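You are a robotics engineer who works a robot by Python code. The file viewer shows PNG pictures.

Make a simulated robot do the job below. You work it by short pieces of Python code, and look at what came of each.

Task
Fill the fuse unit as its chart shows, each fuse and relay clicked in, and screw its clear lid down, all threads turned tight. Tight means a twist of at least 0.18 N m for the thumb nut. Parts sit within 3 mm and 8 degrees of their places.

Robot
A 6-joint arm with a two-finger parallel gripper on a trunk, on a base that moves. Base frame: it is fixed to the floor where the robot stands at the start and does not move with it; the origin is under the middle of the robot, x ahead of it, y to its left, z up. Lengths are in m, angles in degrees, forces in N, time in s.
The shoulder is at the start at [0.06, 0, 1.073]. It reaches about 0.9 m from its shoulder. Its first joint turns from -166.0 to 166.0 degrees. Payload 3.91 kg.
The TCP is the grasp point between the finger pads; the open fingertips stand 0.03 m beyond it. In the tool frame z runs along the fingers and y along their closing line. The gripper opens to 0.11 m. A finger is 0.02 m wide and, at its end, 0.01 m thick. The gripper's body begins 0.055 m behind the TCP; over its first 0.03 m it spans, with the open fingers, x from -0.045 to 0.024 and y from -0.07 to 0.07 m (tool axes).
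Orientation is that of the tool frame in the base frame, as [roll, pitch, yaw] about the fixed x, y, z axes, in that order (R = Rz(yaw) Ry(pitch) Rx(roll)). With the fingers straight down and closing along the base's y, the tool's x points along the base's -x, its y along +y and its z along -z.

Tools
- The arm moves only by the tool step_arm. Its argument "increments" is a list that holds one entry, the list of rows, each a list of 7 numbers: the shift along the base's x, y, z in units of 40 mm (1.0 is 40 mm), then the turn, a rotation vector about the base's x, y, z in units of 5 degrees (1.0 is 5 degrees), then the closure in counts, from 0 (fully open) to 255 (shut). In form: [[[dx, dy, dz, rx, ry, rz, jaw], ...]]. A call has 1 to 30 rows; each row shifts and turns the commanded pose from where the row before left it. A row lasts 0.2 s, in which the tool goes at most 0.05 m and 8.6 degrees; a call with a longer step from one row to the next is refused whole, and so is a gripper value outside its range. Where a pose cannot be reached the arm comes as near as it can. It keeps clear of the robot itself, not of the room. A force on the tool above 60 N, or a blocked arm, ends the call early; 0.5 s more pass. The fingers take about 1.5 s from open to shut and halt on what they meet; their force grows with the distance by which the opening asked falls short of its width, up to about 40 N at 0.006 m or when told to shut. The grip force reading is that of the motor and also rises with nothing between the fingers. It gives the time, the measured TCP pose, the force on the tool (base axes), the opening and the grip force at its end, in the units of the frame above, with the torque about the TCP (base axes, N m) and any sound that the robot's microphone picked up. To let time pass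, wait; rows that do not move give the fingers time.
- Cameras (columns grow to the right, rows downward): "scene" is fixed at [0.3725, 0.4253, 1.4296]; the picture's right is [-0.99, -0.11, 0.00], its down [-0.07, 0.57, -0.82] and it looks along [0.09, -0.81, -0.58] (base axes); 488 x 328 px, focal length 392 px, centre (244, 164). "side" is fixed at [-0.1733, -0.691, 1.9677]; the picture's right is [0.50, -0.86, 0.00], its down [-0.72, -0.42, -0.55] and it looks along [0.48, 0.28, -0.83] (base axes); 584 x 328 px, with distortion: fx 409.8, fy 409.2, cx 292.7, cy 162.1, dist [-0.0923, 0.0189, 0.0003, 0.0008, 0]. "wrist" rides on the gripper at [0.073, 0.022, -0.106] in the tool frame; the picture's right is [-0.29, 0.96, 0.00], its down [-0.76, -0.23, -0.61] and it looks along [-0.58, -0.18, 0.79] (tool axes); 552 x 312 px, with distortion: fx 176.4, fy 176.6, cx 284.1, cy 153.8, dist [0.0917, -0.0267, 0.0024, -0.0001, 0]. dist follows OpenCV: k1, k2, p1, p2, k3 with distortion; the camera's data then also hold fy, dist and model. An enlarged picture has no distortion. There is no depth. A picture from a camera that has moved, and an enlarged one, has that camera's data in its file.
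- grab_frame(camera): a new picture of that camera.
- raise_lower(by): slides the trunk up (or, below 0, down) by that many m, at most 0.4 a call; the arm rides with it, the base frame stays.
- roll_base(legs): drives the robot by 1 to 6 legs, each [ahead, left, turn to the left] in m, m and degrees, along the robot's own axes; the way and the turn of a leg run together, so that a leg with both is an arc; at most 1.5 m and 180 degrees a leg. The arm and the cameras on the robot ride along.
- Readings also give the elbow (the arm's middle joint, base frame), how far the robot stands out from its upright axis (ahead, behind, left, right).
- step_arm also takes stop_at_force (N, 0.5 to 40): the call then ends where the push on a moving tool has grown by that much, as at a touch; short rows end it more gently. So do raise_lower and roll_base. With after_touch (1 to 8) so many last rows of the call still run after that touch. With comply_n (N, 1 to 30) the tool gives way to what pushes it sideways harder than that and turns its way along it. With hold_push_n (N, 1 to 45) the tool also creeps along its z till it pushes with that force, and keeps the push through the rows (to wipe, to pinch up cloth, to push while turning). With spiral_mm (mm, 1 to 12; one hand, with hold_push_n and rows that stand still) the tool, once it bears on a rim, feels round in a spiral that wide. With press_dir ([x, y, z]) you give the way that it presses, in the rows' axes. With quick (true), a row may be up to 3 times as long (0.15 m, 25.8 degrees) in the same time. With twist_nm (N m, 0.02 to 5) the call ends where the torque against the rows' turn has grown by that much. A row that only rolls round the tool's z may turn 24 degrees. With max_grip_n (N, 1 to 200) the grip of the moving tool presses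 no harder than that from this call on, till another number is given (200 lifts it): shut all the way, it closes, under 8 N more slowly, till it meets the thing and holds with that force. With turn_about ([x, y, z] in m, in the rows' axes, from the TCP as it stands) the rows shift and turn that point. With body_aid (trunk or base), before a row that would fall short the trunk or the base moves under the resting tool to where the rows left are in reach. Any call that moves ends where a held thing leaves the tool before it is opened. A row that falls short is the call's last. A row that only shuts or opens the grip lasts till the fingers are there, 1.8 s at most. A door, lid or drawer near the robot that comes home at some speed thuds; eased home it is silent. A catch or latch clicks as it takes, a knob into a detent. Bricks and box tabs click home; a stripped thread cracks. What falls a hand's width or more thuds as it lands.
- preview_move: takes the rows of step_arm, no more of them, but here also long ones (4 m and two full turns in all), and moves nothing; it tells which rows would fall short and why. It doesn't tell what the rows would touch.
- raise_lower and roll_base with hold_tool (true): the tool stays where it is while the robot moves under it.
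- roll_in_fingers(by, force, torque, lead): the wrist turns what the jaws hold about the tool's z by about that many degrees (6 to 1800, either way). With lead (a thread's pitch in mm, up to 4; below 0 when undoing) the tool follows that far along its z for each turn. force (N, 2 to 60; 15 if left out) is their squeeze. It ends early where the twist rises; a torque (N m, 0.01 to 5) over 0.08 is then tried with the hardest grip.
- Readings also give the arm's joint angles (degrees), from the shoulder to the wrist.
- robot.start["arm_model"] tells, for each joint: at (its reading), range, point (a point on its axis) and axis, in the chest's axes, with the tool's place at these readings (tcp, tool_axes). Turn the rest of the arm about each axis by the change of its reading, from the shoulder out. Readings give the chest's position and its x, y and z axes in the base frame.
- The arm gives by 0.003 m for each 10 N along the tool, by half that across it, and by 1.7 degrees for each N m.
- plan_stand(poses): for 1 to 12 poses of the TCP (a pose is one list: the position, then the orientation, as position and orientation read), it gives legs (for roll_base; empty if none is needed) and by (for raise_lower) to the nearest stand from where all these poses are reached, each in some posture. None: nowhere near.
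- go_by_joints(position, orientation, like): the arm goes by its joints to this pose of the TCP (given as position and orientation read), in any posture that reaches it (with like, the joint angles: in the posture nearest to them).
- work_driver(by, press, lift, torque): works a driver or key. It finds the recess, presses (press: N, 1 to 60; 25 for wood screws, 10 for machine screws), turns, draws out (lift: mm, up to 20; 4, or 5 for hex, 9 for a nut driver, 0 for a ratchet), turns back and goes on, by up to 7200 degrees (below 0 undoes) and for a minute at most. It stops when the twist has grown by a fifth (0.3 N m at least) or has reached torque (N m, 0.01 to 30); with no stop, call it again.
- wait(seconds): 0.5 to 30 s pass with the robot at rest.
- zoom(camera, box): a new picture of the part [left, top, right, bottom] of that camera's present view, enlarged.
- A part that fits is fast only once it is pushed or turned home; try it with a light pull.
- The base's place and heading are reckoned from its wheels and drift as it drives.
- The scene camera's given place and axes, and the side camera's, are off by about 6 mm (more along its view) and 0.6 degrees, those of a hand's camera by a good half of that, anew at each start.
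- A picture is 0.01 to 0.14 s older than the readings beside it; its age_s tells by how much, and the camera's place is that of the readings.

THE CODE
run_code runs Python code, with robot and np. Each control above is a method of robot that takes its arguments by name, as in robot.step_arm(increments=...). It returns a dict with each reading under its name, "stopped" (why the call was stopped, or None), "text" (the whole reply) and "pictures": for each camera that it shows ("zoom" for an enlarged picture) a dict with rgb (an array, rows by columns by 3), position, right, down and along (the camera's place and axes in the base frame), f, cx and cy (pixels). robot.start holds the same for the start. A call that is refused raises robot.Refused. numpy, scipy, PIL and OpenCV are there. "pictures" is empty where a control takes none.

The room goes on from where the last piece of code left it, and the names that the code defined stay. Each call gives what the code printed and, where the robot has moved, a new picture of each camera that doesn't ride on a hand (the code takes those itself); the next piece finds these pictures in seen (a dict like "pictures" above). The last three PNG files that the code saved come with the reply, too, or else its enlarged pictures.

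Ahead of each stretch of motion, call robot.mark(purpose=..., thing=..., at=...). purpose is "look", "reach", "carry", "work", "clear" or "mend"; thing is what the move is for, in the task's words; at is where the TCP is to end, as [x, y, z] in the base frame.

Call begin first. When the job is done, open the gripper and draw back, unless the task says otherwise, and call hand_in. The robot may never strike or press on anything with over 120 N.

Request:
begin()

```text
The code runs in /workdir/runs/start0.
time_s: 0.0
position: [0.0693, -0.4068, 1.1029]
orientation: [179.8, -0.1, 179.9]
wrist_force: [0.1, -0.3, 0.2]
moment: [0.01, 0.01, 0.0]
width: 0.1099
grasp_force: 0.1
joint angles: [89.3, 18.3, 0.0, 87.1, 0.2, 74.4, -89.3]
elbow: [0.062, -0.0846, 1.4277]
trunk travel left (down, up): [-0.513, 0.077]
robot x, y, heading: [-0.0013, 0.0001, 0.1]
stands out: [0.297, 0.296, 0.296, 0.478]
chest position: [0.005, -0.0051, 1.0734]
chest axes: [[1.0, -0.0003, -0.0042], [0.0003, 1.0, 0.0045], [0.0042, -0.0045, 1.0]]
at 0 s; pictures: scene, side
```

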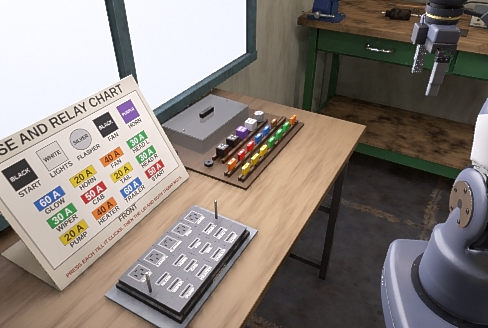

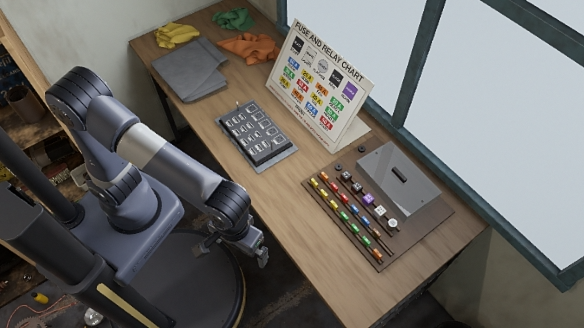

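```python
from PIL import Image
import cv2
print({k:v for k,v in robot.start.items() if k not in('pictures','text')})
def sv(p,name):
    Image.fromarray(p['rgb']).save(name)
r=robot.zoom(camera='scene',box=[0,70,200,290]); sv(r['pictures']['zoom'],'a.png'); print(r['pictures']['zoom']['rgb'].shape, r['text'])
r=robot.zoom(camera='scene',box=[95,190,265,328]); sv(r['pictures']['zoom'],'b.png')
r=robot.zoom(camera='scene',box=[155,85,315,195]); sv(r['pictures']['zoom'],'c.png')
```

```text
{'stopped': None, 'time_s': 0.0, 'position': [0.0693, -0.4068, 1.1029], 'orientation': [179.8, -0.1, 179.9], 'wrist_force': [0.1, -0.3, 0.2], 'moment': [0.01, 0.01, 0.0], 'width': 0.1099, 'grasp_force': 0.1, 'joint angles': [89.3, 18.3, 0.0, 87.1, 0.2, 74.4, -89.3], 'elbow': [0.062, -0.0846, 1.4277], 'trunk travel left (down, up)': [-0.513, 0.077], 'robot x, y, heading': [-0.0013, 0.0001, 0.1], 'stands out': [0.297, 0.296, 0.296, 0.478], 'chest position': [0.005, -0.0051, 1.0734], 'chest axes': [[1.0, -0.0003, -0.0042], [0.0003, 1.0, 0.0045], [0.0042, -0.0045, 1.0]], 'arm_model': {'at': [89.29, 18.32, 0.0, 87.08, 0.18, 74.39, -89.33], 'range': [[-164.0, 164.0], [-84.0, 118.0], [0.0, 0.0], [2.0, 152.0], [-164.0, 164.0], [-115.0, 115.0], [-172.0, 172.0]], 'point': [[0.0562, 0.0041, -0.166], [0.0555, 0.0048, -0.0003], [0.0555, -0.029, 0.1035], [0.0551, -0.0795, 0.355], [0.0565, -0.1755, 0.298], [0.0595, -0.396, 0.2383], [0.06, -0.3966, 0.1683]], 'axis': [[0.0042, -0.0045, -1.0], [0.9999, 0.0124, 0.0041], [0.0, 0.0, 0.0], [0.9999, 0.0124, 0.0041], [0.0131, -0.9652, -0.2612], [0.9999, 0.0116, 0.0071], [0.0072, -0.0081, -0.9999]], 'slides': [False, False, False, False, False, False, False], 'tcp': [0.061, -0.3976, 0.0333], 'tool_axes': [[-1.0, 0.0, -0.0072], [0.0001, 1.0, -0.0081], [0.0072,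 -0.0081, -0.9999]]}}
(328, 488, 3) 1.49 times; it has an f, cx and cy of its own
at 0 s; pictures: a.png, b.png, c.png
```

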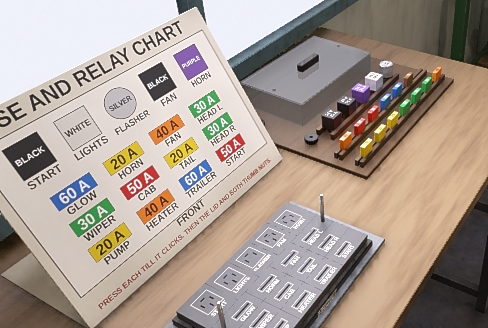

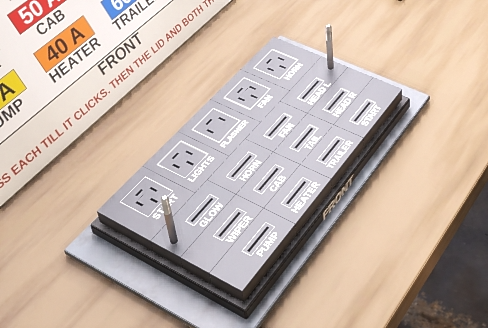

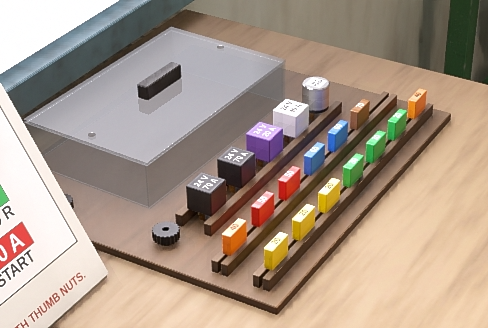

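```python
def Z(cam,box,name=None,s=2):
    r=robot.zoom(camera=cam,box=box); p=r['pictures']['zoom']
    if name:
        Image.fromarray(p['rgb']).resize((p['rgb'].shape[1]*s,p['rgb'].shape[0]*s),Image.BICUBIC).save(name)
    return p
s1=Z('side',[260,10,390,160],'a.png')
s2=Z('side',[200,90,310,180],'b.png')
s3=Z('side',[295,135,465,280],'c.png')
print({k:v for k,v in s3.items() if k!='rgb'})
```

```text
{'position': array([-0.1733, -0.691 ,  1.9677]), 'right': array([ 0.5033, -0.8641,  0.    ]), 'down': array([-0.7205, -0.4197, -0.552 ]), 'along': array([ 0.477 ,  0.2778, -0.8338]), 'f': 904.2, 'cx': 95.0, 'cy': 60.8, 'age_s': 0.031}
at 0 s; pictures: a.png, b.png, c.png
```

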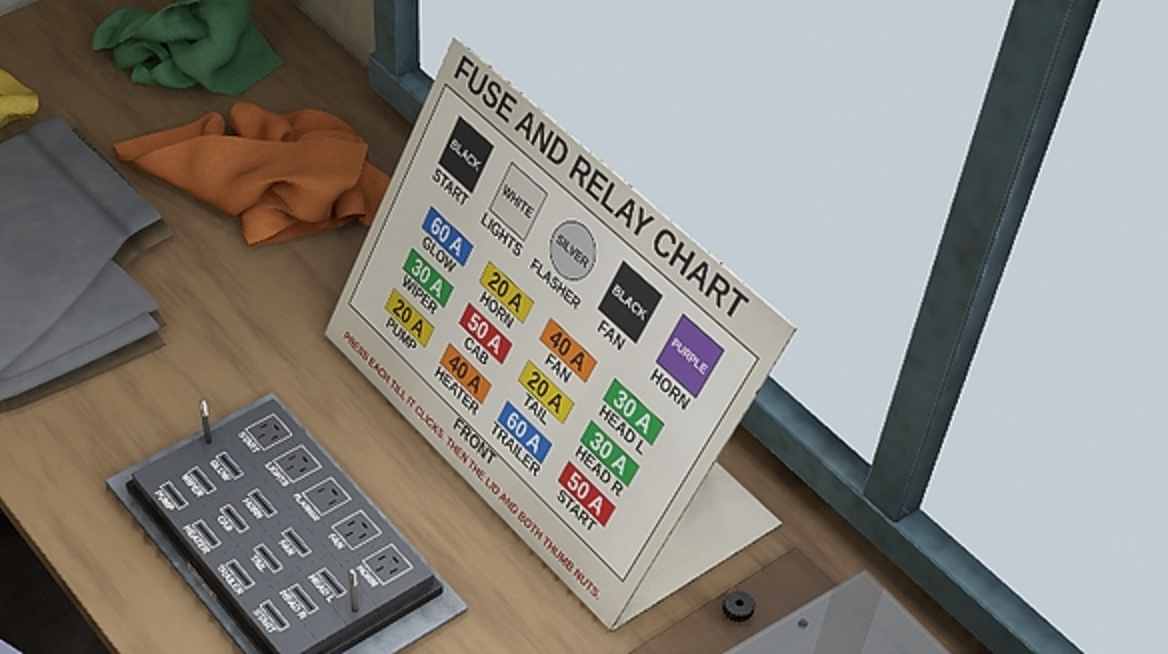

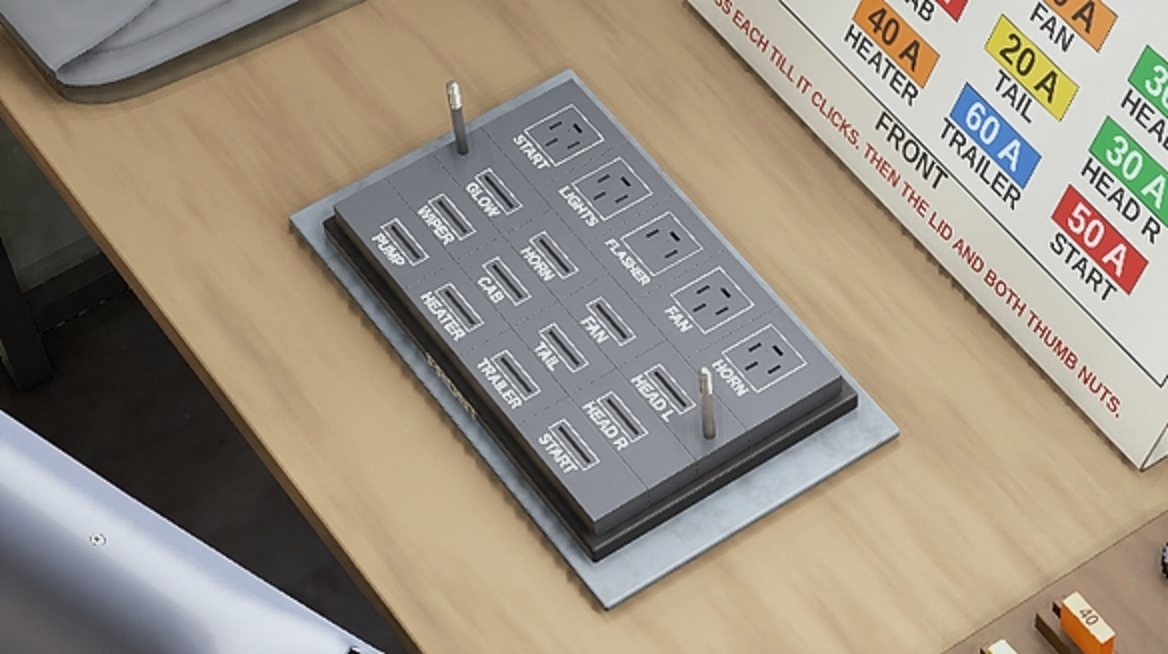

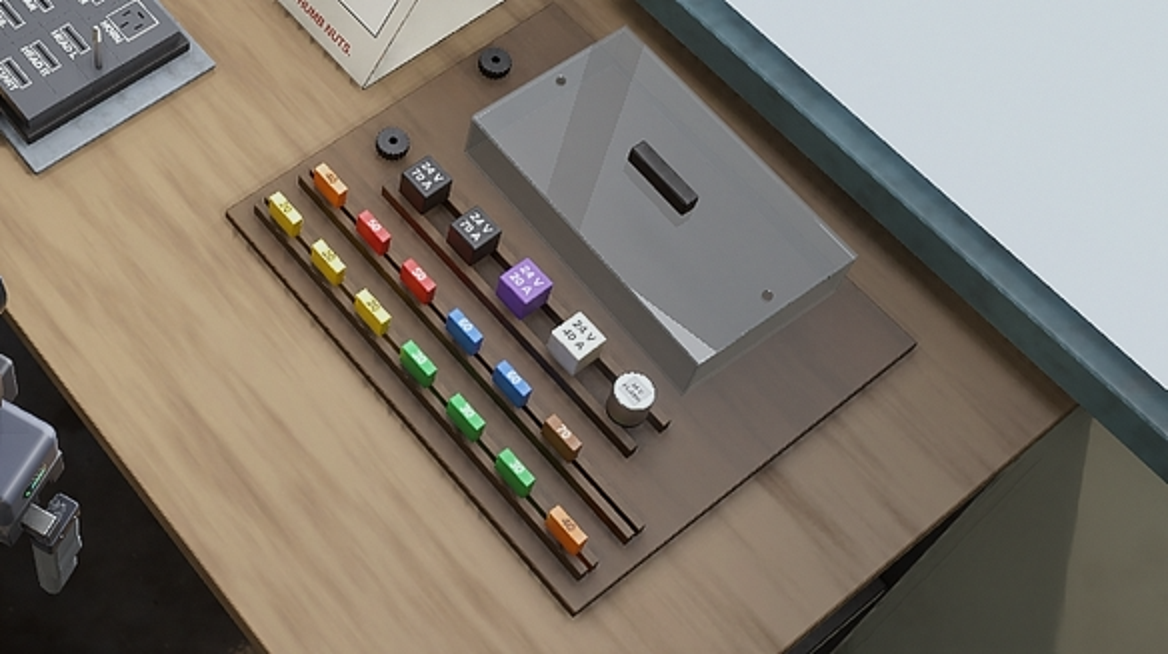

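```python
A1=Z('scene',[105,195,260,328],'a.png')
A2=Z('scene',[195,105,305,190],'b.png')
A3=Z('side',[305,160,405,275],'c.png')
```

```text
at 0 s; pictures: a.png, b.png, c.png
```

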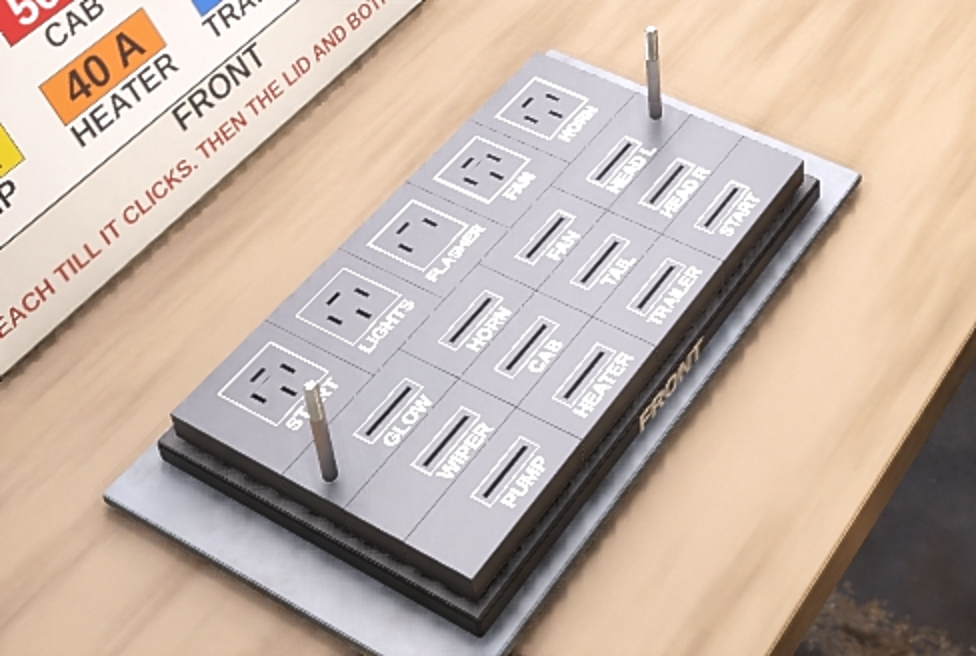

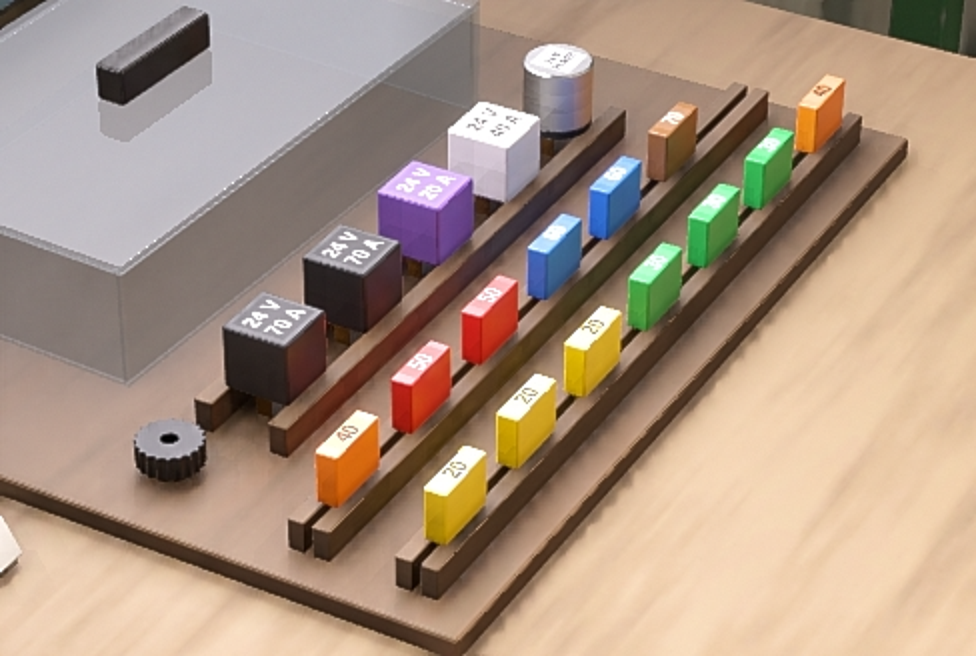

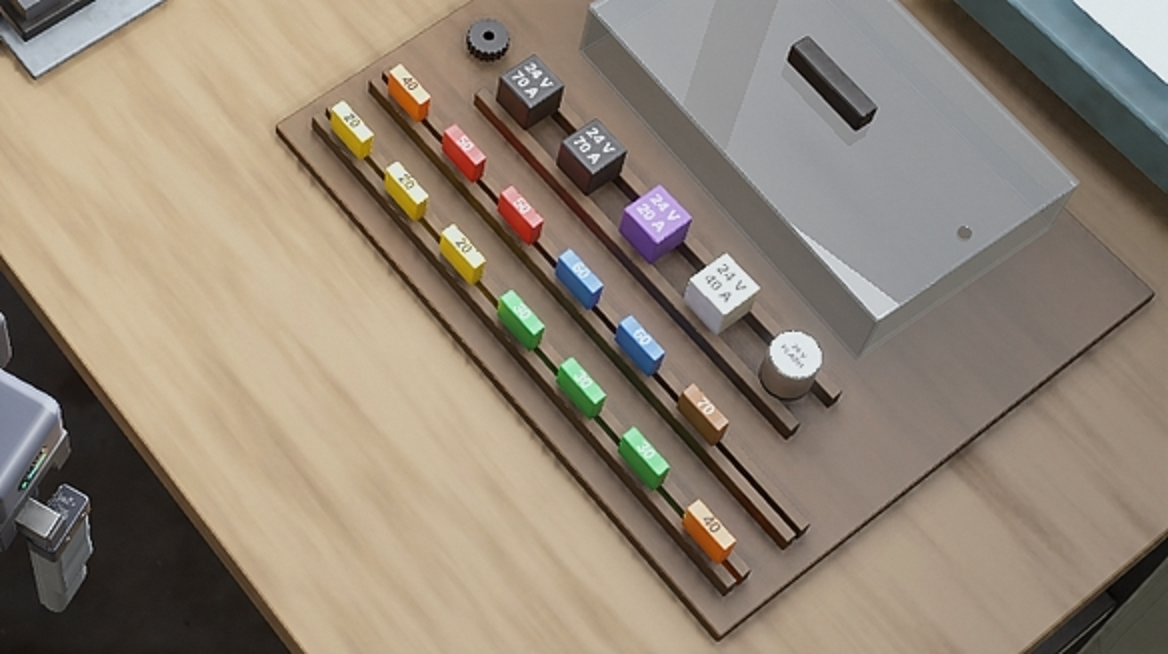

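```python
def ray(p,u,v,s=1):
    u=u/s; v=v/s
    d=np.array(p['right'])*(u-p['cx'])/p['f']+np.array(p['down'])*(v-p['cy'])/p['f']+np.array(p['along'])
    return np.array(p['position']),d/np.linalg.norm(d)
def tri(*rays):
    A=np.zeros((3,3));b=np.zeros(3)
    for o,d in rays:
        M=np.eye(3)-np.outer(d,d);A+=M;b+=M@o
    x=np.linalg.solve(A,b)
    return x,[np.linalg.norm(np.cross(x-o,d)) for o,d in rays]
def onz(r,z):
    o,d=r; return o+d*(z-o[2])/d[2]
def proj(p,X,s=1):
    d=np.array(X)-np.array(p['position']); z=d@np.array(p['along'])
    return np.array([(d@np.array(p['right']))/z*p['f']+p['cx'],(d@np.array(p['down']))/z*p['f']+p['cy']])*s
np.set_printoptions(precision=4,suppress=True,linewidth=150)
pairs={'stud L base':((330,479),(462,152)),'stud L top':((311,384),(453,84)),'stud R base':((655,117),(710,436)),'stud R top':((651,29),(705,370)),
'top FL':((472,581),(334,204)),'top FR':((803,161),(596,523)),'top BR':((547,54),(842,375)),'top BL':((171,416),(571,79)),
'plate BL':((104,497),(571,69)),'plate FR':((861,176),(606,606)),
'PUMP':((506,471),(403,242)),'START':((723,206),(573,444)),'GLOW':((390,411),(496,192)),'HEADL':((615,160),(670,389))}
for k,(a,b) in pairs.items():
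    x,e=tri(ray(A1,*a,2),ray(s2,*b,2)); print(k,x,np.round(e[0]*2000,1))
pairs={'y1':((455,467),(350,119)),'y2':((526,394),(404,179)),'y3':((593,325),(461,242)),'g1':((655,261),(520,307)),'g2':((714,200),(581,376)),'g3':((769,144),(644,446)),'o2':((821,91),(710,520)),
'o1':((347,431),(408,82)),'r1':((421,361),(463,141)),'r2':((490,293),(520,204)),'b1':((555,232),(579,268)),'b2':((615,172),(640,334)),'br':((673,118),(704,403)),
'k1':((274,315),(532,79)),'k2':((352,248),(594,144)),'pu':((425,184),(657,212)),'wh':((494,123),(724,281)),'si':((559,62),(796,354)),'nut':((170,439),(488,36)),'tray FL':((458,643),(277,128)),'tray FR':((907,141),(719,636)),'handle':((153,40),(834,76))}
for k,(a,b) in pairs.items():
    x,e=tri(ray(A2,*a,2),ray(A3,*b,2)); print(k,x,np.round(e[0]*2000,1))
```

```text
stud L base [ 0.5933 -0.0126  0.8079] 12.2
stud L top [ 0.5933 -0.0142  0.8608] 12.4
stud R base [ 0.5035 -0.2191  0.8115] 12.7
stud R top [ 0.5033 -0.2189  0.8648] 12.4
top FL [0.5302 0.0234 0.808 ] 9.6
top FR [ 0.4333 -0.1993  0.8111] 11.4
top BR [ 0.5638 -0.2557  0.8131] 9.1
top BL [ 0.6635 -0.0334  0.8085] 12.8
plate BL [ 0.6888 -0.0138  0.7808] 11.9
plate FR [ 0.4087 -0.2185  0.786 ] 10.3
PUMP [ 0.5275 -0.0223  0.8101] 11.6
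START [ 0.4648 -0.1658  0.8131] 11.3
GLOW [ 0.5786 -0.0441  0.8103] 12.5
HEADL [ 0.5165 -0.1882  0.8129] 12.3
y1 [ 0.4567 -0.4092  0.8289] 14.2
y2 [ 0.4366 -0.455   0.8299] 14.0
y3 [ 0.4165 -0.5014  0.8306] 13.8
g1 [ 0.3966 -0.5477  0.8312] 13.5
g2 [ 0.3762 -0.5943  0.8318] 13.9
g3 [ 0.3562 -0.6404  0.8322] 13.7
o2 [ 0.3361 -0.687   0.8323] 13.7
o1 [ 0.4961 -0.4263  0.8288] 14.6
r1 [ 0.476  -0.4723  0.8294] 14.0
r2 [ 0.4555 -0.519   0.8302] 14.8
b1 [ 0.4354 -0.5651  0.8304] 14.4
b2 [ 0.4154 -0.6113  0.8316] 14.8
br [ 0.3952 -0.6577  0.8318] 14.2
k1 [ 0.5314 -0.4887  0.8341] 14.9
k2 [ 0.5098 -0.5386  0.8339] 14.7
pu [ 0.4877 -0.5881  0.8344] 15.4
wh [ 0.4659 -0.6379  0.8355] 14.9
si [ 0.444  -0.689   0.8375] 15.0
nut [ 0.5633 -0.4471  0.8054] 15.2
tray FL [ 0.4509 -0.3647  0.7885] 13.6
tray FR [ 0.297  -0.7165  0.7949] 14.3
handle [ 0.6033 -0.6407  0.8622] 16.5
at 0 s; pictures: none, as the robot has not moved
```

```python
th=np.radians(-23.5); U=np.array([np.cos(th),np.sin(th),0]); V=np.array([-np.sin(th),np.cos(th),0]); 
def ab(x): return np.array([x@U,x@V,x[2]])
def xyz(a,b,z): return a*U+b*V+np.array([0,0,z])
for n,p,uv,z in [('edge',s2,(0,108),.78),('edge',s2,(420,654),.78),('edge',s3,(0,312),.78),('edge',s3,(265,654),.78),('right edge',s3,(1075,405),.78),('right edge',s3,(790,654),.78),('chart BR',s1,(612,630),.78),('chart BL',s1,(325,335),.78),('chart back',s1,(781,523),.78),('nut2',s3,(494,60),.80),('nut1',s3,(393,141),.80),('lid hole',s3,(561,80),.845),('lid hole',s3,(767,295),.845),('handle',s3,(664,172),.86),('edgeS',A1,(975,320),.78),('edgeS',A1,(775,654),.78)]:
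    x=onz(ray(p,*uv,2),z); print(n,x,ab(x))
B1=Z('scene',[0,60,200,300],None)
x,e=tri(ray(s1,797,328,2),ray(robot.start['pictures']['scene'],133,75)); print('chart top R',x,ab(x),e)
G=Z('scene',[390,0,488,110],'a.png')
G2=Z('side',[205,190,295,280],'b.png')
poses=[list(xyz(a,b,z))+[180,0,yaw] for a,b,z,yaw in [(0.49,0.19,0.84,-113.5),(0.60,0.21,0.85,-113.5),(0.60,0.21,0.93,-113.5),(0.58,-0.5,0.845,-113.5),(0.68,-0.46,0.85,-113.5),(0.81,-0.347,0.87,-113.5),(0.81,-0.347,0.97,-113.5),(0.80,-0.185,0.815,-113.5),(0.548,0.113,0.99,-113.5)]]
r=robot.plan_stand(poses=poses); print(r['text'])
```

```text
edge [0.506 0.233 0.78 ] [0.3712 0.4155 0.78  ]
edge [ 0.3399 -0.1544  0.78  ] [ 0.3733 -0.0061  0.78  ]
edge [ 0.2905 -0.259   0.78  ] [ 0.3696 -0.1217  0.78  ]
edge [ 0.1673 -0.5499  0.78  ] [ 0.3727 -0.4375  0.78  ]
right edge [ 0.6144 -0.9631  0.78  ] [ 0.9475 -0.6382  0.78  ]
right edge [ 0.3415 -0.8489  0.78  ] [ 0.6517 -0.6423  0.78  ]
chart BR [ 0.6047 -0.3989  0.78  ] [ 0.7136 -0.1247  0.78  ]
chart BL [ 0.7668 -0.0168  0.78  ] [0.7099 0.2904 0.78  ]
chart back [ 0.777  -0.4732  0.78  ] [ 0.9013 -0.1241  0.78  ]
nut2 [ 0.6665 -0.4806  0.8   ] [ 0.8029 -0.175   0.8   ]
nut1 [ 0.5578 -0.4458  0.8   ] [ 0.6893 -0.1864  0.8   ]
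lid hole [ 0.6427 -0.5403  0.845 ] [ 0.8049 -0.2392  0.845 ]
lid hole [ 0.5465 -0.7393  0.845 ] [ 0.796  -0.4601  0.845 ]
handle [ 0.5948 -0.6393  0.86  ] [ 0.8004 -0.3491  0.86  ]
edgeS [ 0.3575 -0.1463  0.78  ] [0.3862 0.0084 0.78  ]
edgeS [0.4246 0.0199 0.78  ] [0.3815 0.1875 0.78  ]
chart top R [ 0.7439 -0.4573  1.0457] [ 0.8646 -0.1227  1.0457] [np.float64(0.007086477692763808), np.float64(0.007086477692763414)]
legs: [[0.15, -0.3, 0.0]]
by: 0.0
at 0 s; pictures: scene, side, a.png, b.png
```

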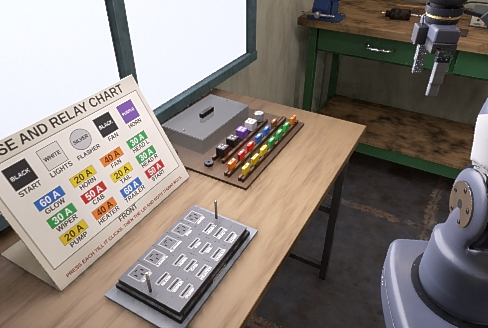

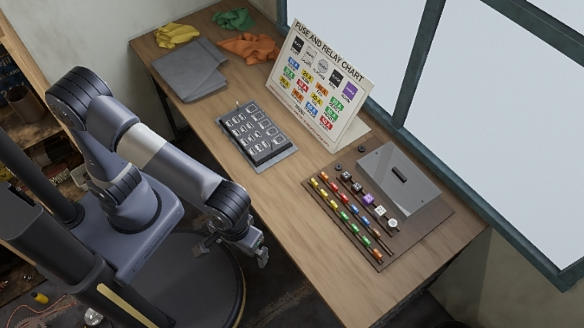

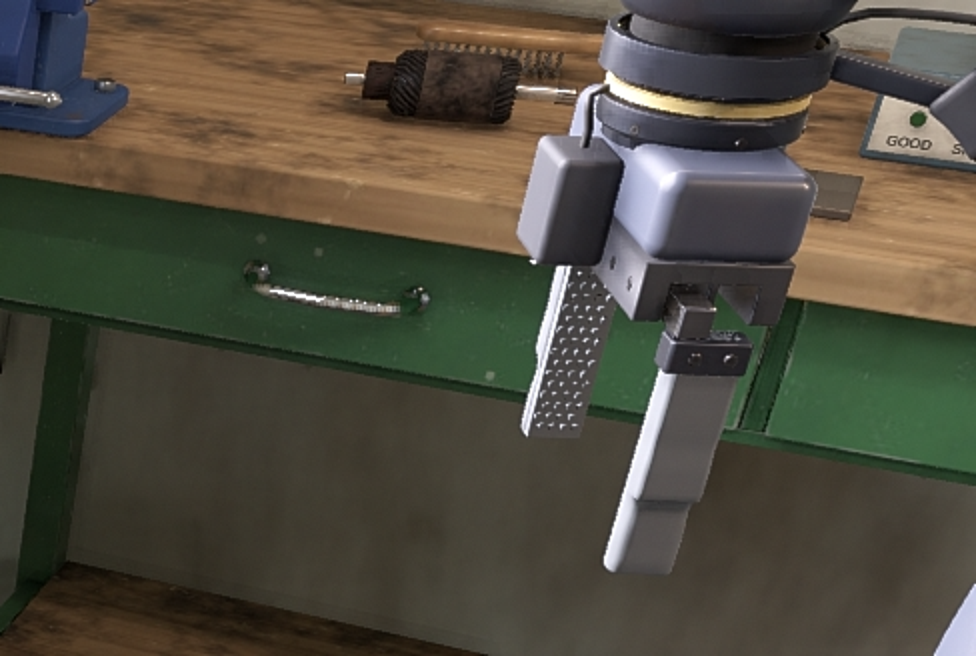

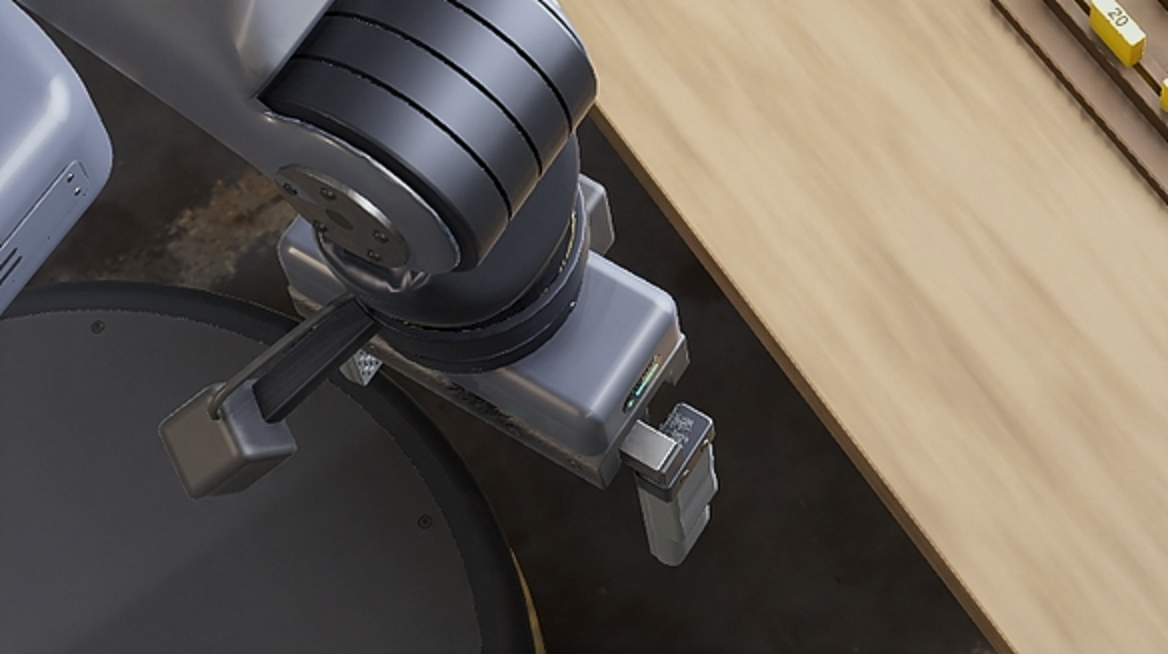

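```python
r=robot.grab_frame(camera='wrist'); w0=r['pictures']['wrist']; print(r['text']); print({k:v for k,v in r.items() if k not in('pictures','text')})
print({k:v for k,v in w0.items() if k!='rgb'})
Image.fromarray(w0['rgb']).resize((1104,624),Image.BICUBIC).save('a.png')
S1=Z('side',[60,150,300,328],'b.png')
for n,uv,z in [('chest corner',(183,208),.85),('chest corner',(183,208),.9),('chest corner',(115,270),.85)]:
    print(n,onz(ray(robot.start['pictures']['side'],*uv),z))
```

```text
taken
{'stopped': None, 'taken': ''}
{'position': array([-0.0024, -0.3855,  1.2089]), 'right': array([0.2917, 0.9565, 0.0005]), 'down': array([ 0.7598, -0.2321,  0.6074]), 'along': array([ 0.581 , -0.1768, -0.7944]), 'f': 176.4, 'cx': 284.1, 'cy': 153.8, 'fy': 176.6, 'dist': array([ 0.0917, -0.0267,  0.0024, -0.0001,  0.    ]), 'model': 'radial', 'age_s': 0.042}
chest corner [ 0.1531 -0.1143  0.85  ]
chest corner [ 0.1385 -0.1401  0.9   ]
chest corner [-0.0945 -0.0723  0.85  ]
at 0 s; pictures: a.png, b.png
```

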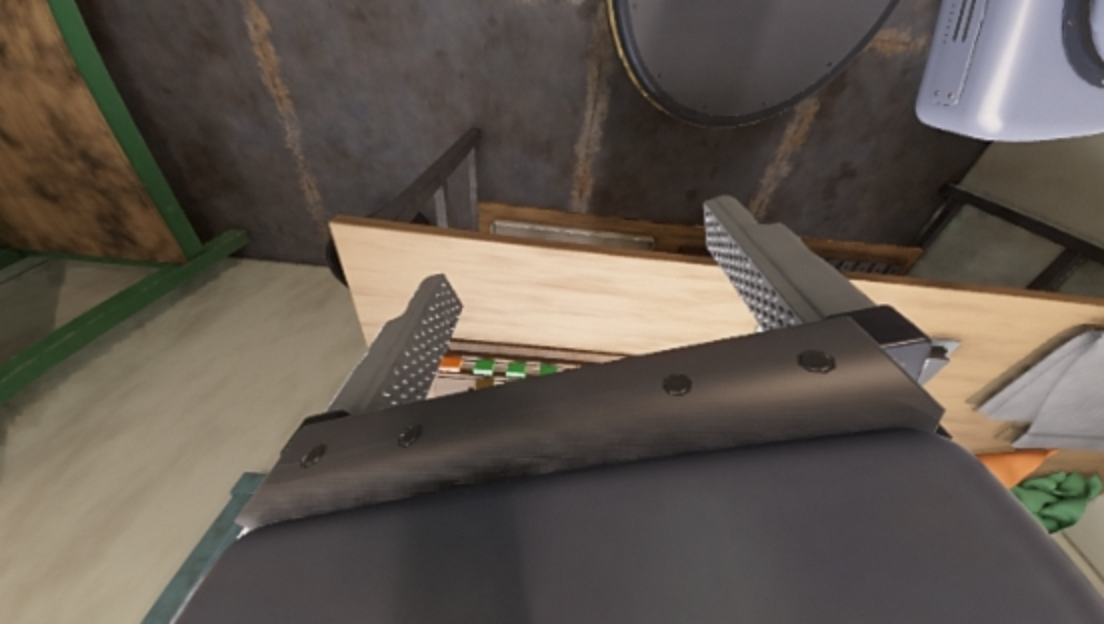

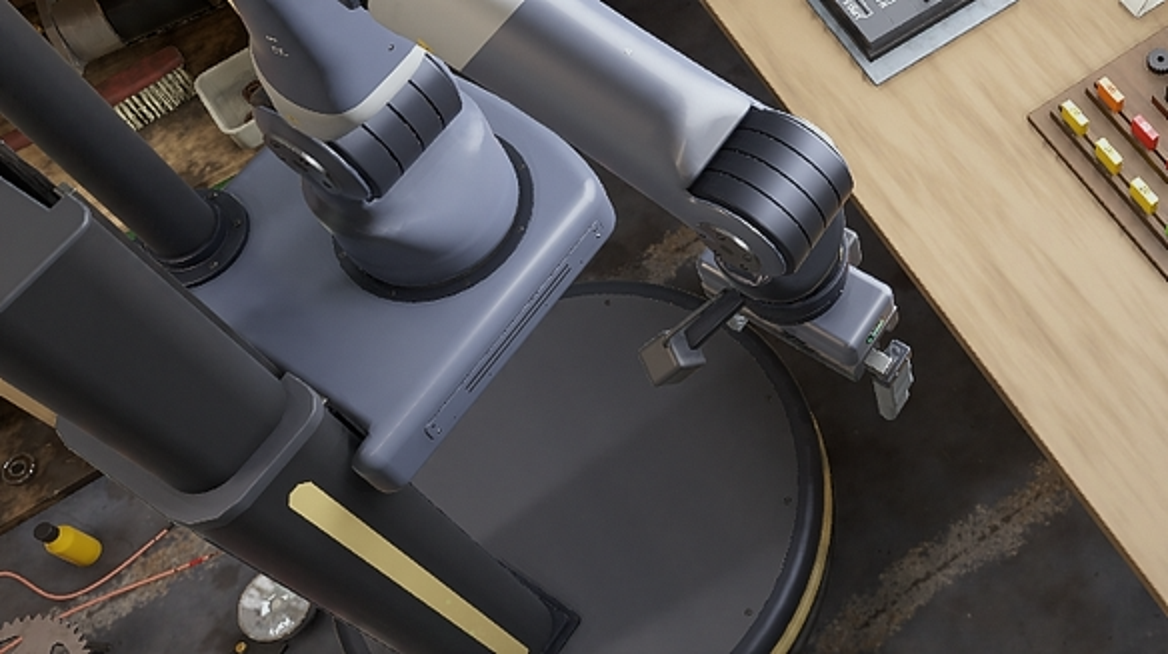

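```python
F0L=Z('wrist',[175,125,267,177],'a.png')
F0R=Z('wrist',[325,85,417,137],'b.png')
print({k:v for k,v in F0L.items() if k!='rgb'});print({k:v for k,v in F0R.items() if k!='rgb'})
from scipy.spatial.transform import Rotation as Ro
def Rof(o): return Ro.from_euler('xyz',o,degrees=True).as_matrix()
R=Rof(robot.start['orientation']); P=np.array(robot.start['position'])
print(R.T@(w0['position']-P), R.T@w0['right'],R.T@w0['down'],R.T@w0['along'])
for p in (F0L,F0R):
    for sy in(-1,1):
        for sx in (1,-1):
            print(sy,sx,proj(p,P+R@np.array([sx*0.01,sy*0.055,0.03]),2))
```

```text
{'position': array([-0.0024, -0.3855,  1.2089]), 'right': array([0.2917, 0.9565, 0.0005]), 'down': array([ 0.7598, -0.2321,  0.6074]), 'along': array([ 0.581 , -0.1768, -0.7944]), 'f': 1072.3, 'cx': 649.6, 'cy': 174.2, 'age_s': 0.042}
{'position': array([-0.0024, -0.3855,  1.2089]), 'right': array([0.2917, 0.9565, 0.0005]), 'down': array([ 0.7598, -0.2321,  0.6074]), 'along': array([ 0.581 , -0.1768, -0.7944]), 'f': 1077.5, 'cx': -237.2, 'cy': 414.0, 'age_s': 0.042}
[ 0.0719  0.0215 -0.1058] [-0.29    0.957   0.0023] [-0.7591 -0.2286 -0.6095] [-0.5827 -0.1786  0.7928]
-1 1 [550.1589  99.5512]
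-1 -1 [675.3754 309.3059]
1 1 [2082.1201 -327.4562]
1 -1 [2104.3118  -56.8254]
-1 1 [-1227.0735   577.9444]
-1 -1 [-1101.2498   788.7163]
1 1 [312.3168 148.8663]
1 -1 [334.6161 420.8095]
at 0 s; pictures: a.png, b.png
```

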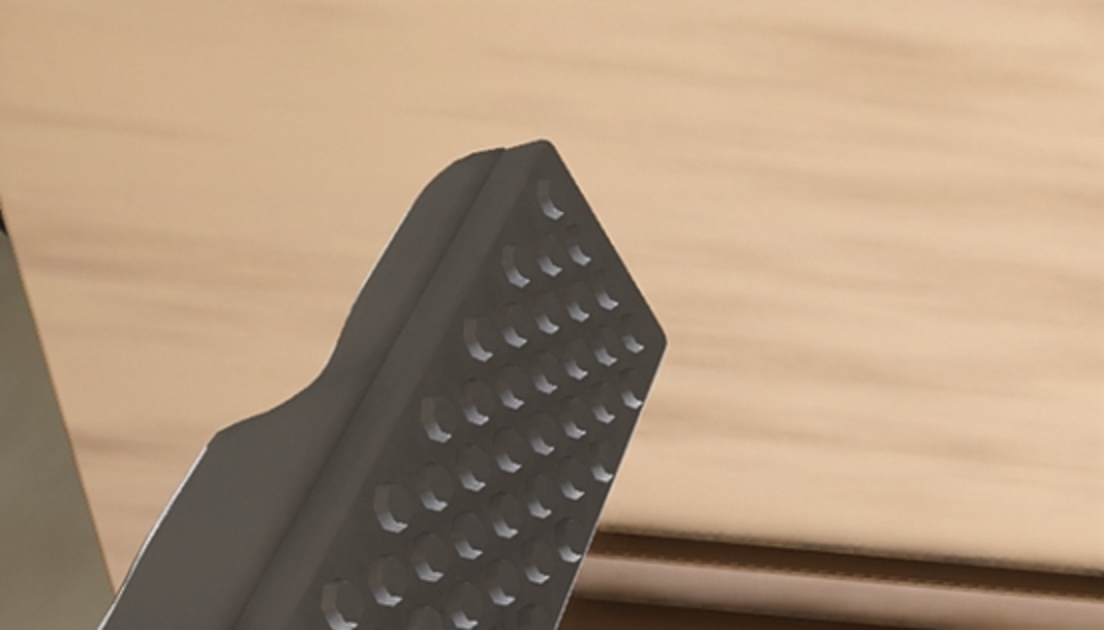

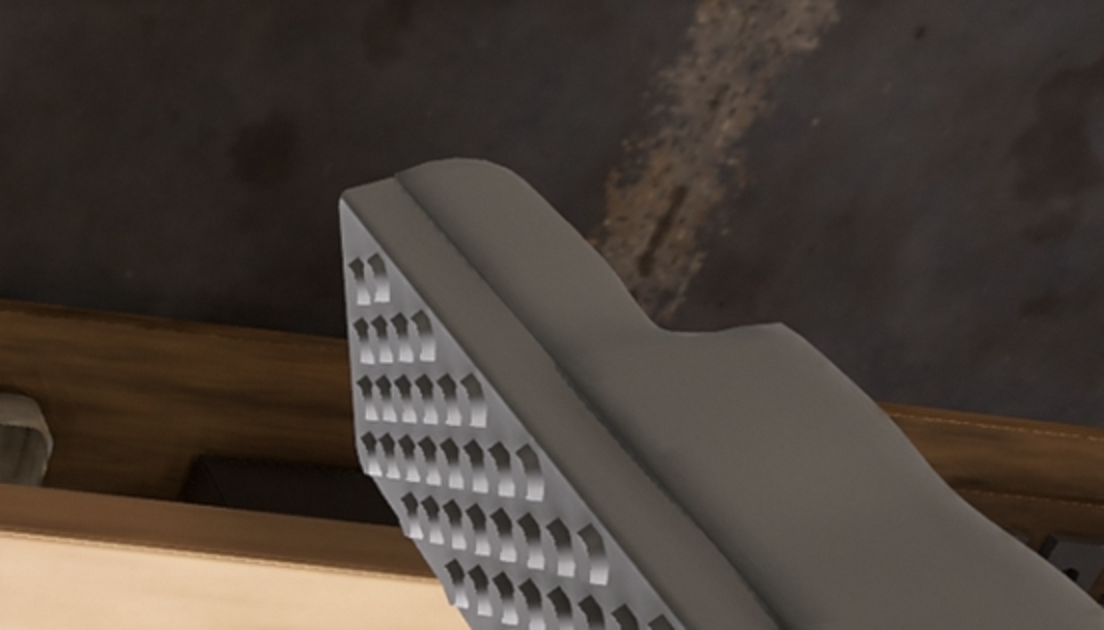

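```python
tgt=xyz(0.135,-0.19,0); print(tgt)
robot.mark(purpose='reach',thing='relays and fuses on the tray',at=[0.069+tgt[0],-0.407+tgt[1],1.103])
r=robot.roll_base(legs=[[round(tgt[0],3),round(tgt[1],3),0]]); print(r['text'])
```

```text
[ 0.048  -0.2281  0.    ]
time_s: 2.0
position: [0.111, -0.6395, 1.1022]
orientation: [179.9, -0.1, 179.4]
wrist_force: [-0.1, -0.4, -0.3]
moment: [0.01, 0.01, 0.01]
width: 0.1099
grasp_force: 0.1
joint angles: [88.7, 19.2, 0.0, 86.3, -0.1, 74.6, -88.7]
elbow: [0.1079, -0.3215, 1.4275]
trunk travel left (down, up): [-0.513, 0.077]
robot x, y, heading: [0.048, -0.2312, -0.6]
stands out: [0.296, 0.296, 0.296, 0.477]
chest position: [0.0457, -0.2321, 1.0731]
chest axes: [[0.9999, -0.0103, 0.0003], [0.0103, 0.9999, 0.0005], [-0.0003, -0.0005, 1.0]]
at 2 s; pictures: scene, side
```

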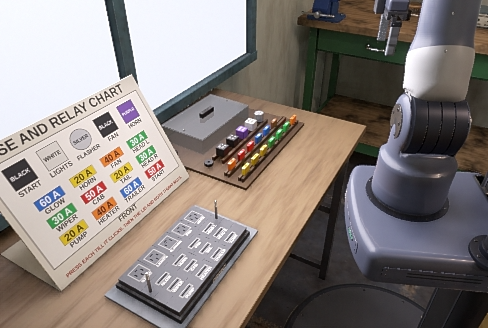

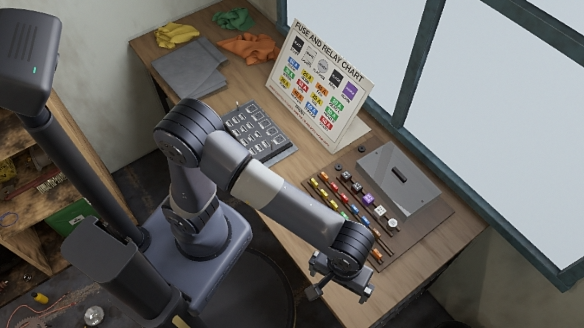

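```python
import pickle,time
LOG=[]; cur={}
def upd(r):
    global cur
    if 'position' in r:
        cur=r; LOG.append({k:v for k,v in r.items() if k!='pictures'})
    return r
upd(r)
def Pm(): return np.array(cur['position'])
def Rm(): return Rof(cur['orientation'])
def Ryaw(y): return Rof([180,0,y])
JAW=[0.0]
def cnt(w): return float(np.clip(255*(1-w/0.11),0,255))
def mkrows(P0,R0,pts,R1=None,j0=None,j1=None,vmax=0.04,wmax=7.0,n=None,jspan=(0,1),rspan=(0,1),blend=0.02,ease=True):
    """rows along the polyline P0->pts with rounded corners"""
    pts=[np.array(P0)]+[np.array(p) for p in pts]
    path=[pts[0]]
    for i in range(1,len(pts)-1):
        a,b,c=pts[i-1],pts[i],pts[i+1]
        la,lc=np.linalg.norm(b-a),np.linalg.norm(c-b)
        p0=b+(a-b)/la*min(blend,la*0.5); p1=b+(c-b)/lc*min(blend,lc*0.5)
        for t in np.linspace(0,1,12): path.append((1-t)**2*p0+2*t*(1-t)*b+t*t*p1)
    path.append(pts[-1]); path=np.array(path)
    s=np.r_[0,np.cumsum(np.linalg.norm(np.diff(path,axis=0),axis=1)+1e-12)]
    rv=np.zeros(3) if R1 is None else Ro.from_matrix(R1@R0.T).as_rotvec(degrees=True)
    j0=JAW[0] if j0 is None else j0; j1=j0 if j1 is None else j1
    def prof(n):
        w=np.ones(n)
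        if ease and n>=3:
            k=np.arange(n); w=np.minimum(1,np.minimum((k+0.8)/2.2,(n-1-k+0.6)/2.6))
        return np.r_[0,np.cumsum(w)/w.sum()]
    if n is None:
        n=1
        while np.diff(prof(n)).max()*s[-1]>vmax or np.diff(prof(n)).max()*np.linalg.norm(rv)/(rspan[1]-rspan[0])>wmax: n+=1
    f=prof(n)
    Q=np.stack([np.interp(f*s[-1],s,path[:,i]) for i in range(3)],1)
    fr=np.clip((f-rspan[0])/(rspan[1]-rspan[0]),0,1); fj=np.clip((np.arange(n+1)/n-jspan[0])/(jspan[1]-jspan[0]),0,1)
    return [[*map(float,(Q[i+1]-Q[i])/0.04),*map(float,rv*(fr[i+1]-fr[i])/5),float(j0+(j1-j0)*fj[i+1])] for i in range(n)]
def step(rows,**kw):
    r=robot.step_arm(increments=[rows],**kw); JAW[0]=rows[-1][6]; return upd(r)
def brief(r=None):
    r=r or cur
    print('t',r['time_s'],'ab',ab(np.array(r['position'])),'ori',r['orientation'],'F',r['wrist_force'],'M',r['moment'],'w',r['width'],'gf',r['grasp_force'],'stop',r['stopped'],{k:v for k,v in r.items() if 'sound' in k or 'heard' in k or 'mean' in k})
YAW=-113.5
W1=xyz(0.56,-0.44,0.99)
robot.mark(purpose='reach',thing='black relay',at=list(xyz(0.682,-0.236,0.85)))
rows=mkrows(Pm(),Rm(),[W1],Ryaw(YAW),j1=cnt(0.07))
print(len(rows)); print(robot.preview_move(increments=[rows])['text'])
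r=step(rows); print(r['text']); print(W1, list(r['pictures']))
g=robot.grab_frame(camera='wrist')['pictures']['wrist']
Image.fromarray(g['rgb']).resize((1104,624),Image.BICUBIC).save('a.png')
print(Rm().T@(g['position']-Pm()), Rm().T@g['right'],Rm().T@g['down'],Rm().T@g['along'])
```

```text
12
every row is in reach
time_s: 4.9
position: [0.3382, -0.6269, 0.991]
orientation: [179.9, 0.3, -113.4]
wrist_force: [0.6, 0.5, -0.1]
moment: [-0.03, 0.01, 0.01]
width: 0.07
grasp_force: 0.0
joint angles: [58.9, 34.6, 0.0, 85.4, 0.2, 60.3, -126.2]
elbow: [0.1955, -0.3892, 1.3905]
joints allow a turn about the tool's z of: [290.0, -40.0]
trunk travel left (down, up): [-0.513, 0.077]
robot x, y, heading: [0.0481, -0.2312, -0.6]
stands out: [0.358, 0.296, 0.296, 0.476]
chest position: [0.0462, -0.2315, 1.0734]
chest axes: [[0.9999, -0.0103, -0.0002], [0.0103, 0.9999, 0.0005], [0.0002, -0.0005, 1.0]]
[ 0.3381 -0.6268  0.99  ] []
[ 0.0725  0.0214 -0.105 ] [-0.2889  0.9574  0.0007] [-0.7611 -0.2293 -0.6066] [-0.5807 -0.1757  0.7949]
at 5 s; pictures: scene, side, a.png
```

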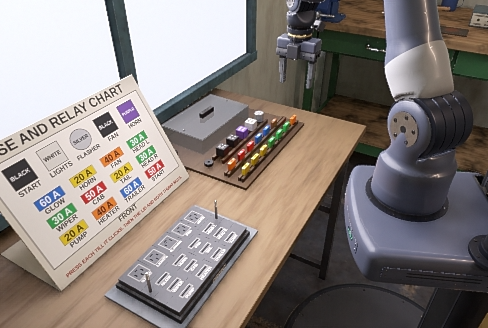

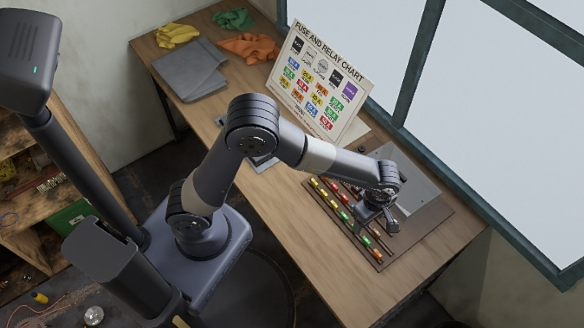

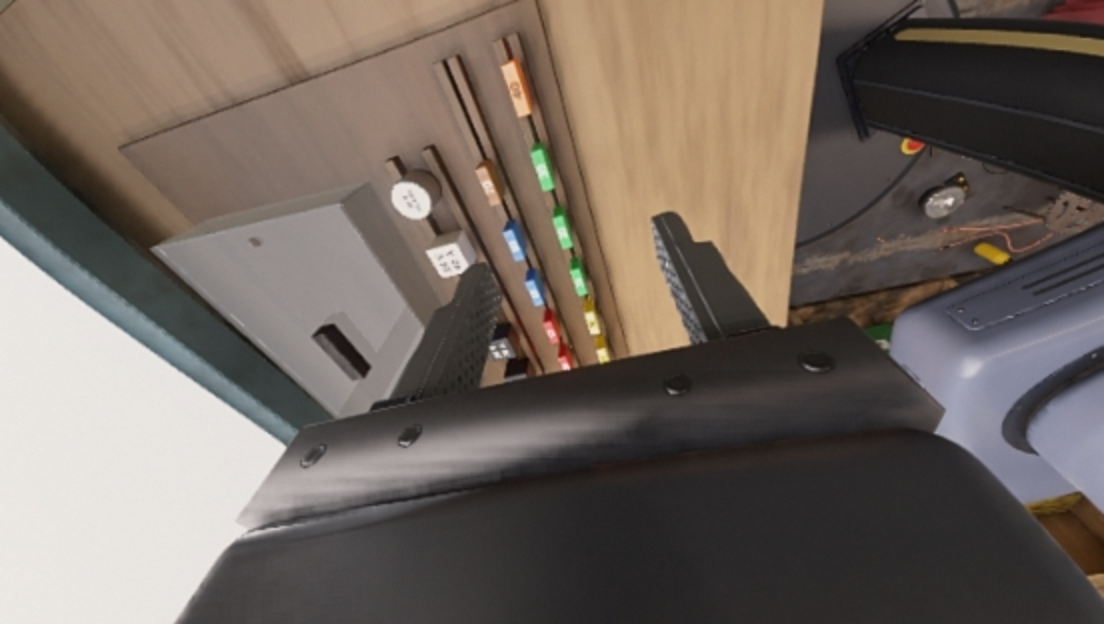

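```python
SN={}
FM=1058.0
def snap(name,x0=130,x1=400,y0=0,y1=200,zf=6):
    tw,thh=552/zf,312/zf
    nx=int(np.ceil((x1-x0-tw)/(tw*0.88)))+1; ny=int(np.ceil((y1-y0-thh)/(thh*0.85)))+1
    tiles=[]
    for y in np.linspace(y0,max(y0,y1-thh),ny):
        for x in np.linspace(x0,max(x0,x1-tw),nx):
            tiles.append(robot.zoom(camera='wrist',box=[float(x),float(y),float(x+tw),float(y+thh)])['pictures']['zoom'])
    lo=np.min([[-t['cx']/t['f'],-t['cy']/t['f']] for t in tiles],0); hi=np.max([[(552-t['cx'])/t['f'],(312-t['cy'])/t['f']] for t in tiles],0)
    cx,cy=np.ceil(-lo*FM); W,H=np.ceil((hi-lo)*FM).astype(int)+1
    acc=np.zeros((H,W,3),np.float32); wt=np.zeros((H,W),np.float32)
    yy,xx=np.mgrid[0:312,0:552]; w=np.clip(np.minimum(np.minimum(xx,551-xx),np.minimum(yy,311-yy))-1,0,20).astype(np.float32)
    for t in tiles:
        k=FM/t['f']
        M=np.array([[k,0,cx-k*t['cx']+0.5*k-0.5],[0,k,cy-k*t['cy']+0.5*k-0.5]])
        ww=cv2.warpAffine(w,M,(int(W),int(H))); acc+=cv2.warpAffine(t['rgb'].astype(np.float32),M,(int(W),int(H)),flags=cv2.INTER_CUBIC,borderMode=cv2.BORDER_REPLICATE)*ww[...,None]; wt+=ww
    img=np.clip(acc/np.maximum(wt,1e-6)[...,None],0,255).astype(np.uint8)
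    t=tiles[0]
    p=dict(rgb=img,position=np.array(t['position']),right=np.array(t['right']),down=np.array(t['down']),along=np.array(t['along']),f=FM,cx=cx,cy=cy,P=Pm(),R=Rm(),width=cur['width'],name=name)
    SN[name]=p
    return p
def topview(p,z,a0,a1,b0,b1,res=0.0003,grid=0.01):
    # picture: up = +a (away from robot), right = -b
    W=int(round((b1-b0)/res)); H=int(round((a1-a0)/res))
    bb=b1-(np.arange(W)+0.5)*res; aa=a1-(np.arange(H)+0.5)*res
    X=aa[:,None,None]*U+bb[None,:,None]*V+np.array([0,0,z])-p['position']
    zz=X@p['along']; u=(X@p['right'])/zz*p['f']+p['cx']-0.5; v=(X@p['down'])/zz*p['f']+p['cy']-0.5
    im=cv2.remap(p['rgb'],u.astype(np.float32),v.astype(np.float32),cv2.INTER_CUBIC)
    if grid:
        for a in np.arange(np.ceil(a0/grid),a1/grid)*grid:
            y=int(round((a1-a)/res)); cv2.line(im,(0,y),(8,y),(255,255,0),1); cv2.putText(im,'%.0f'%(a*1000),(9,y+4),0,0.35,(255,255,0),1)
        for b in np.arange(np.ceil(b0/grid),b1/grid)*grid:
            x=int(round((b1-b)/res)); cv2.line(im,(x,0),(x,8),(255,255,0),1); cv2.putText(im,'%.0f'%(b*1000),(x-14,18),0,0.3,(255,255,0),1)
    return im
def save(im,n): Image.fromarray(im).save(n)
t0=time.time(); p=snap('v1',50,400,0,215); print(time.time()-t0,p['rgb'].shape)
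save(topview(p,0.83,0.54,0.90,-0.56,-0.16,0.0003,0.02),'a.png')
```

```text
20.767874479293823 (1254, 2002, 3)
at 5 s; pictures: a.png
```

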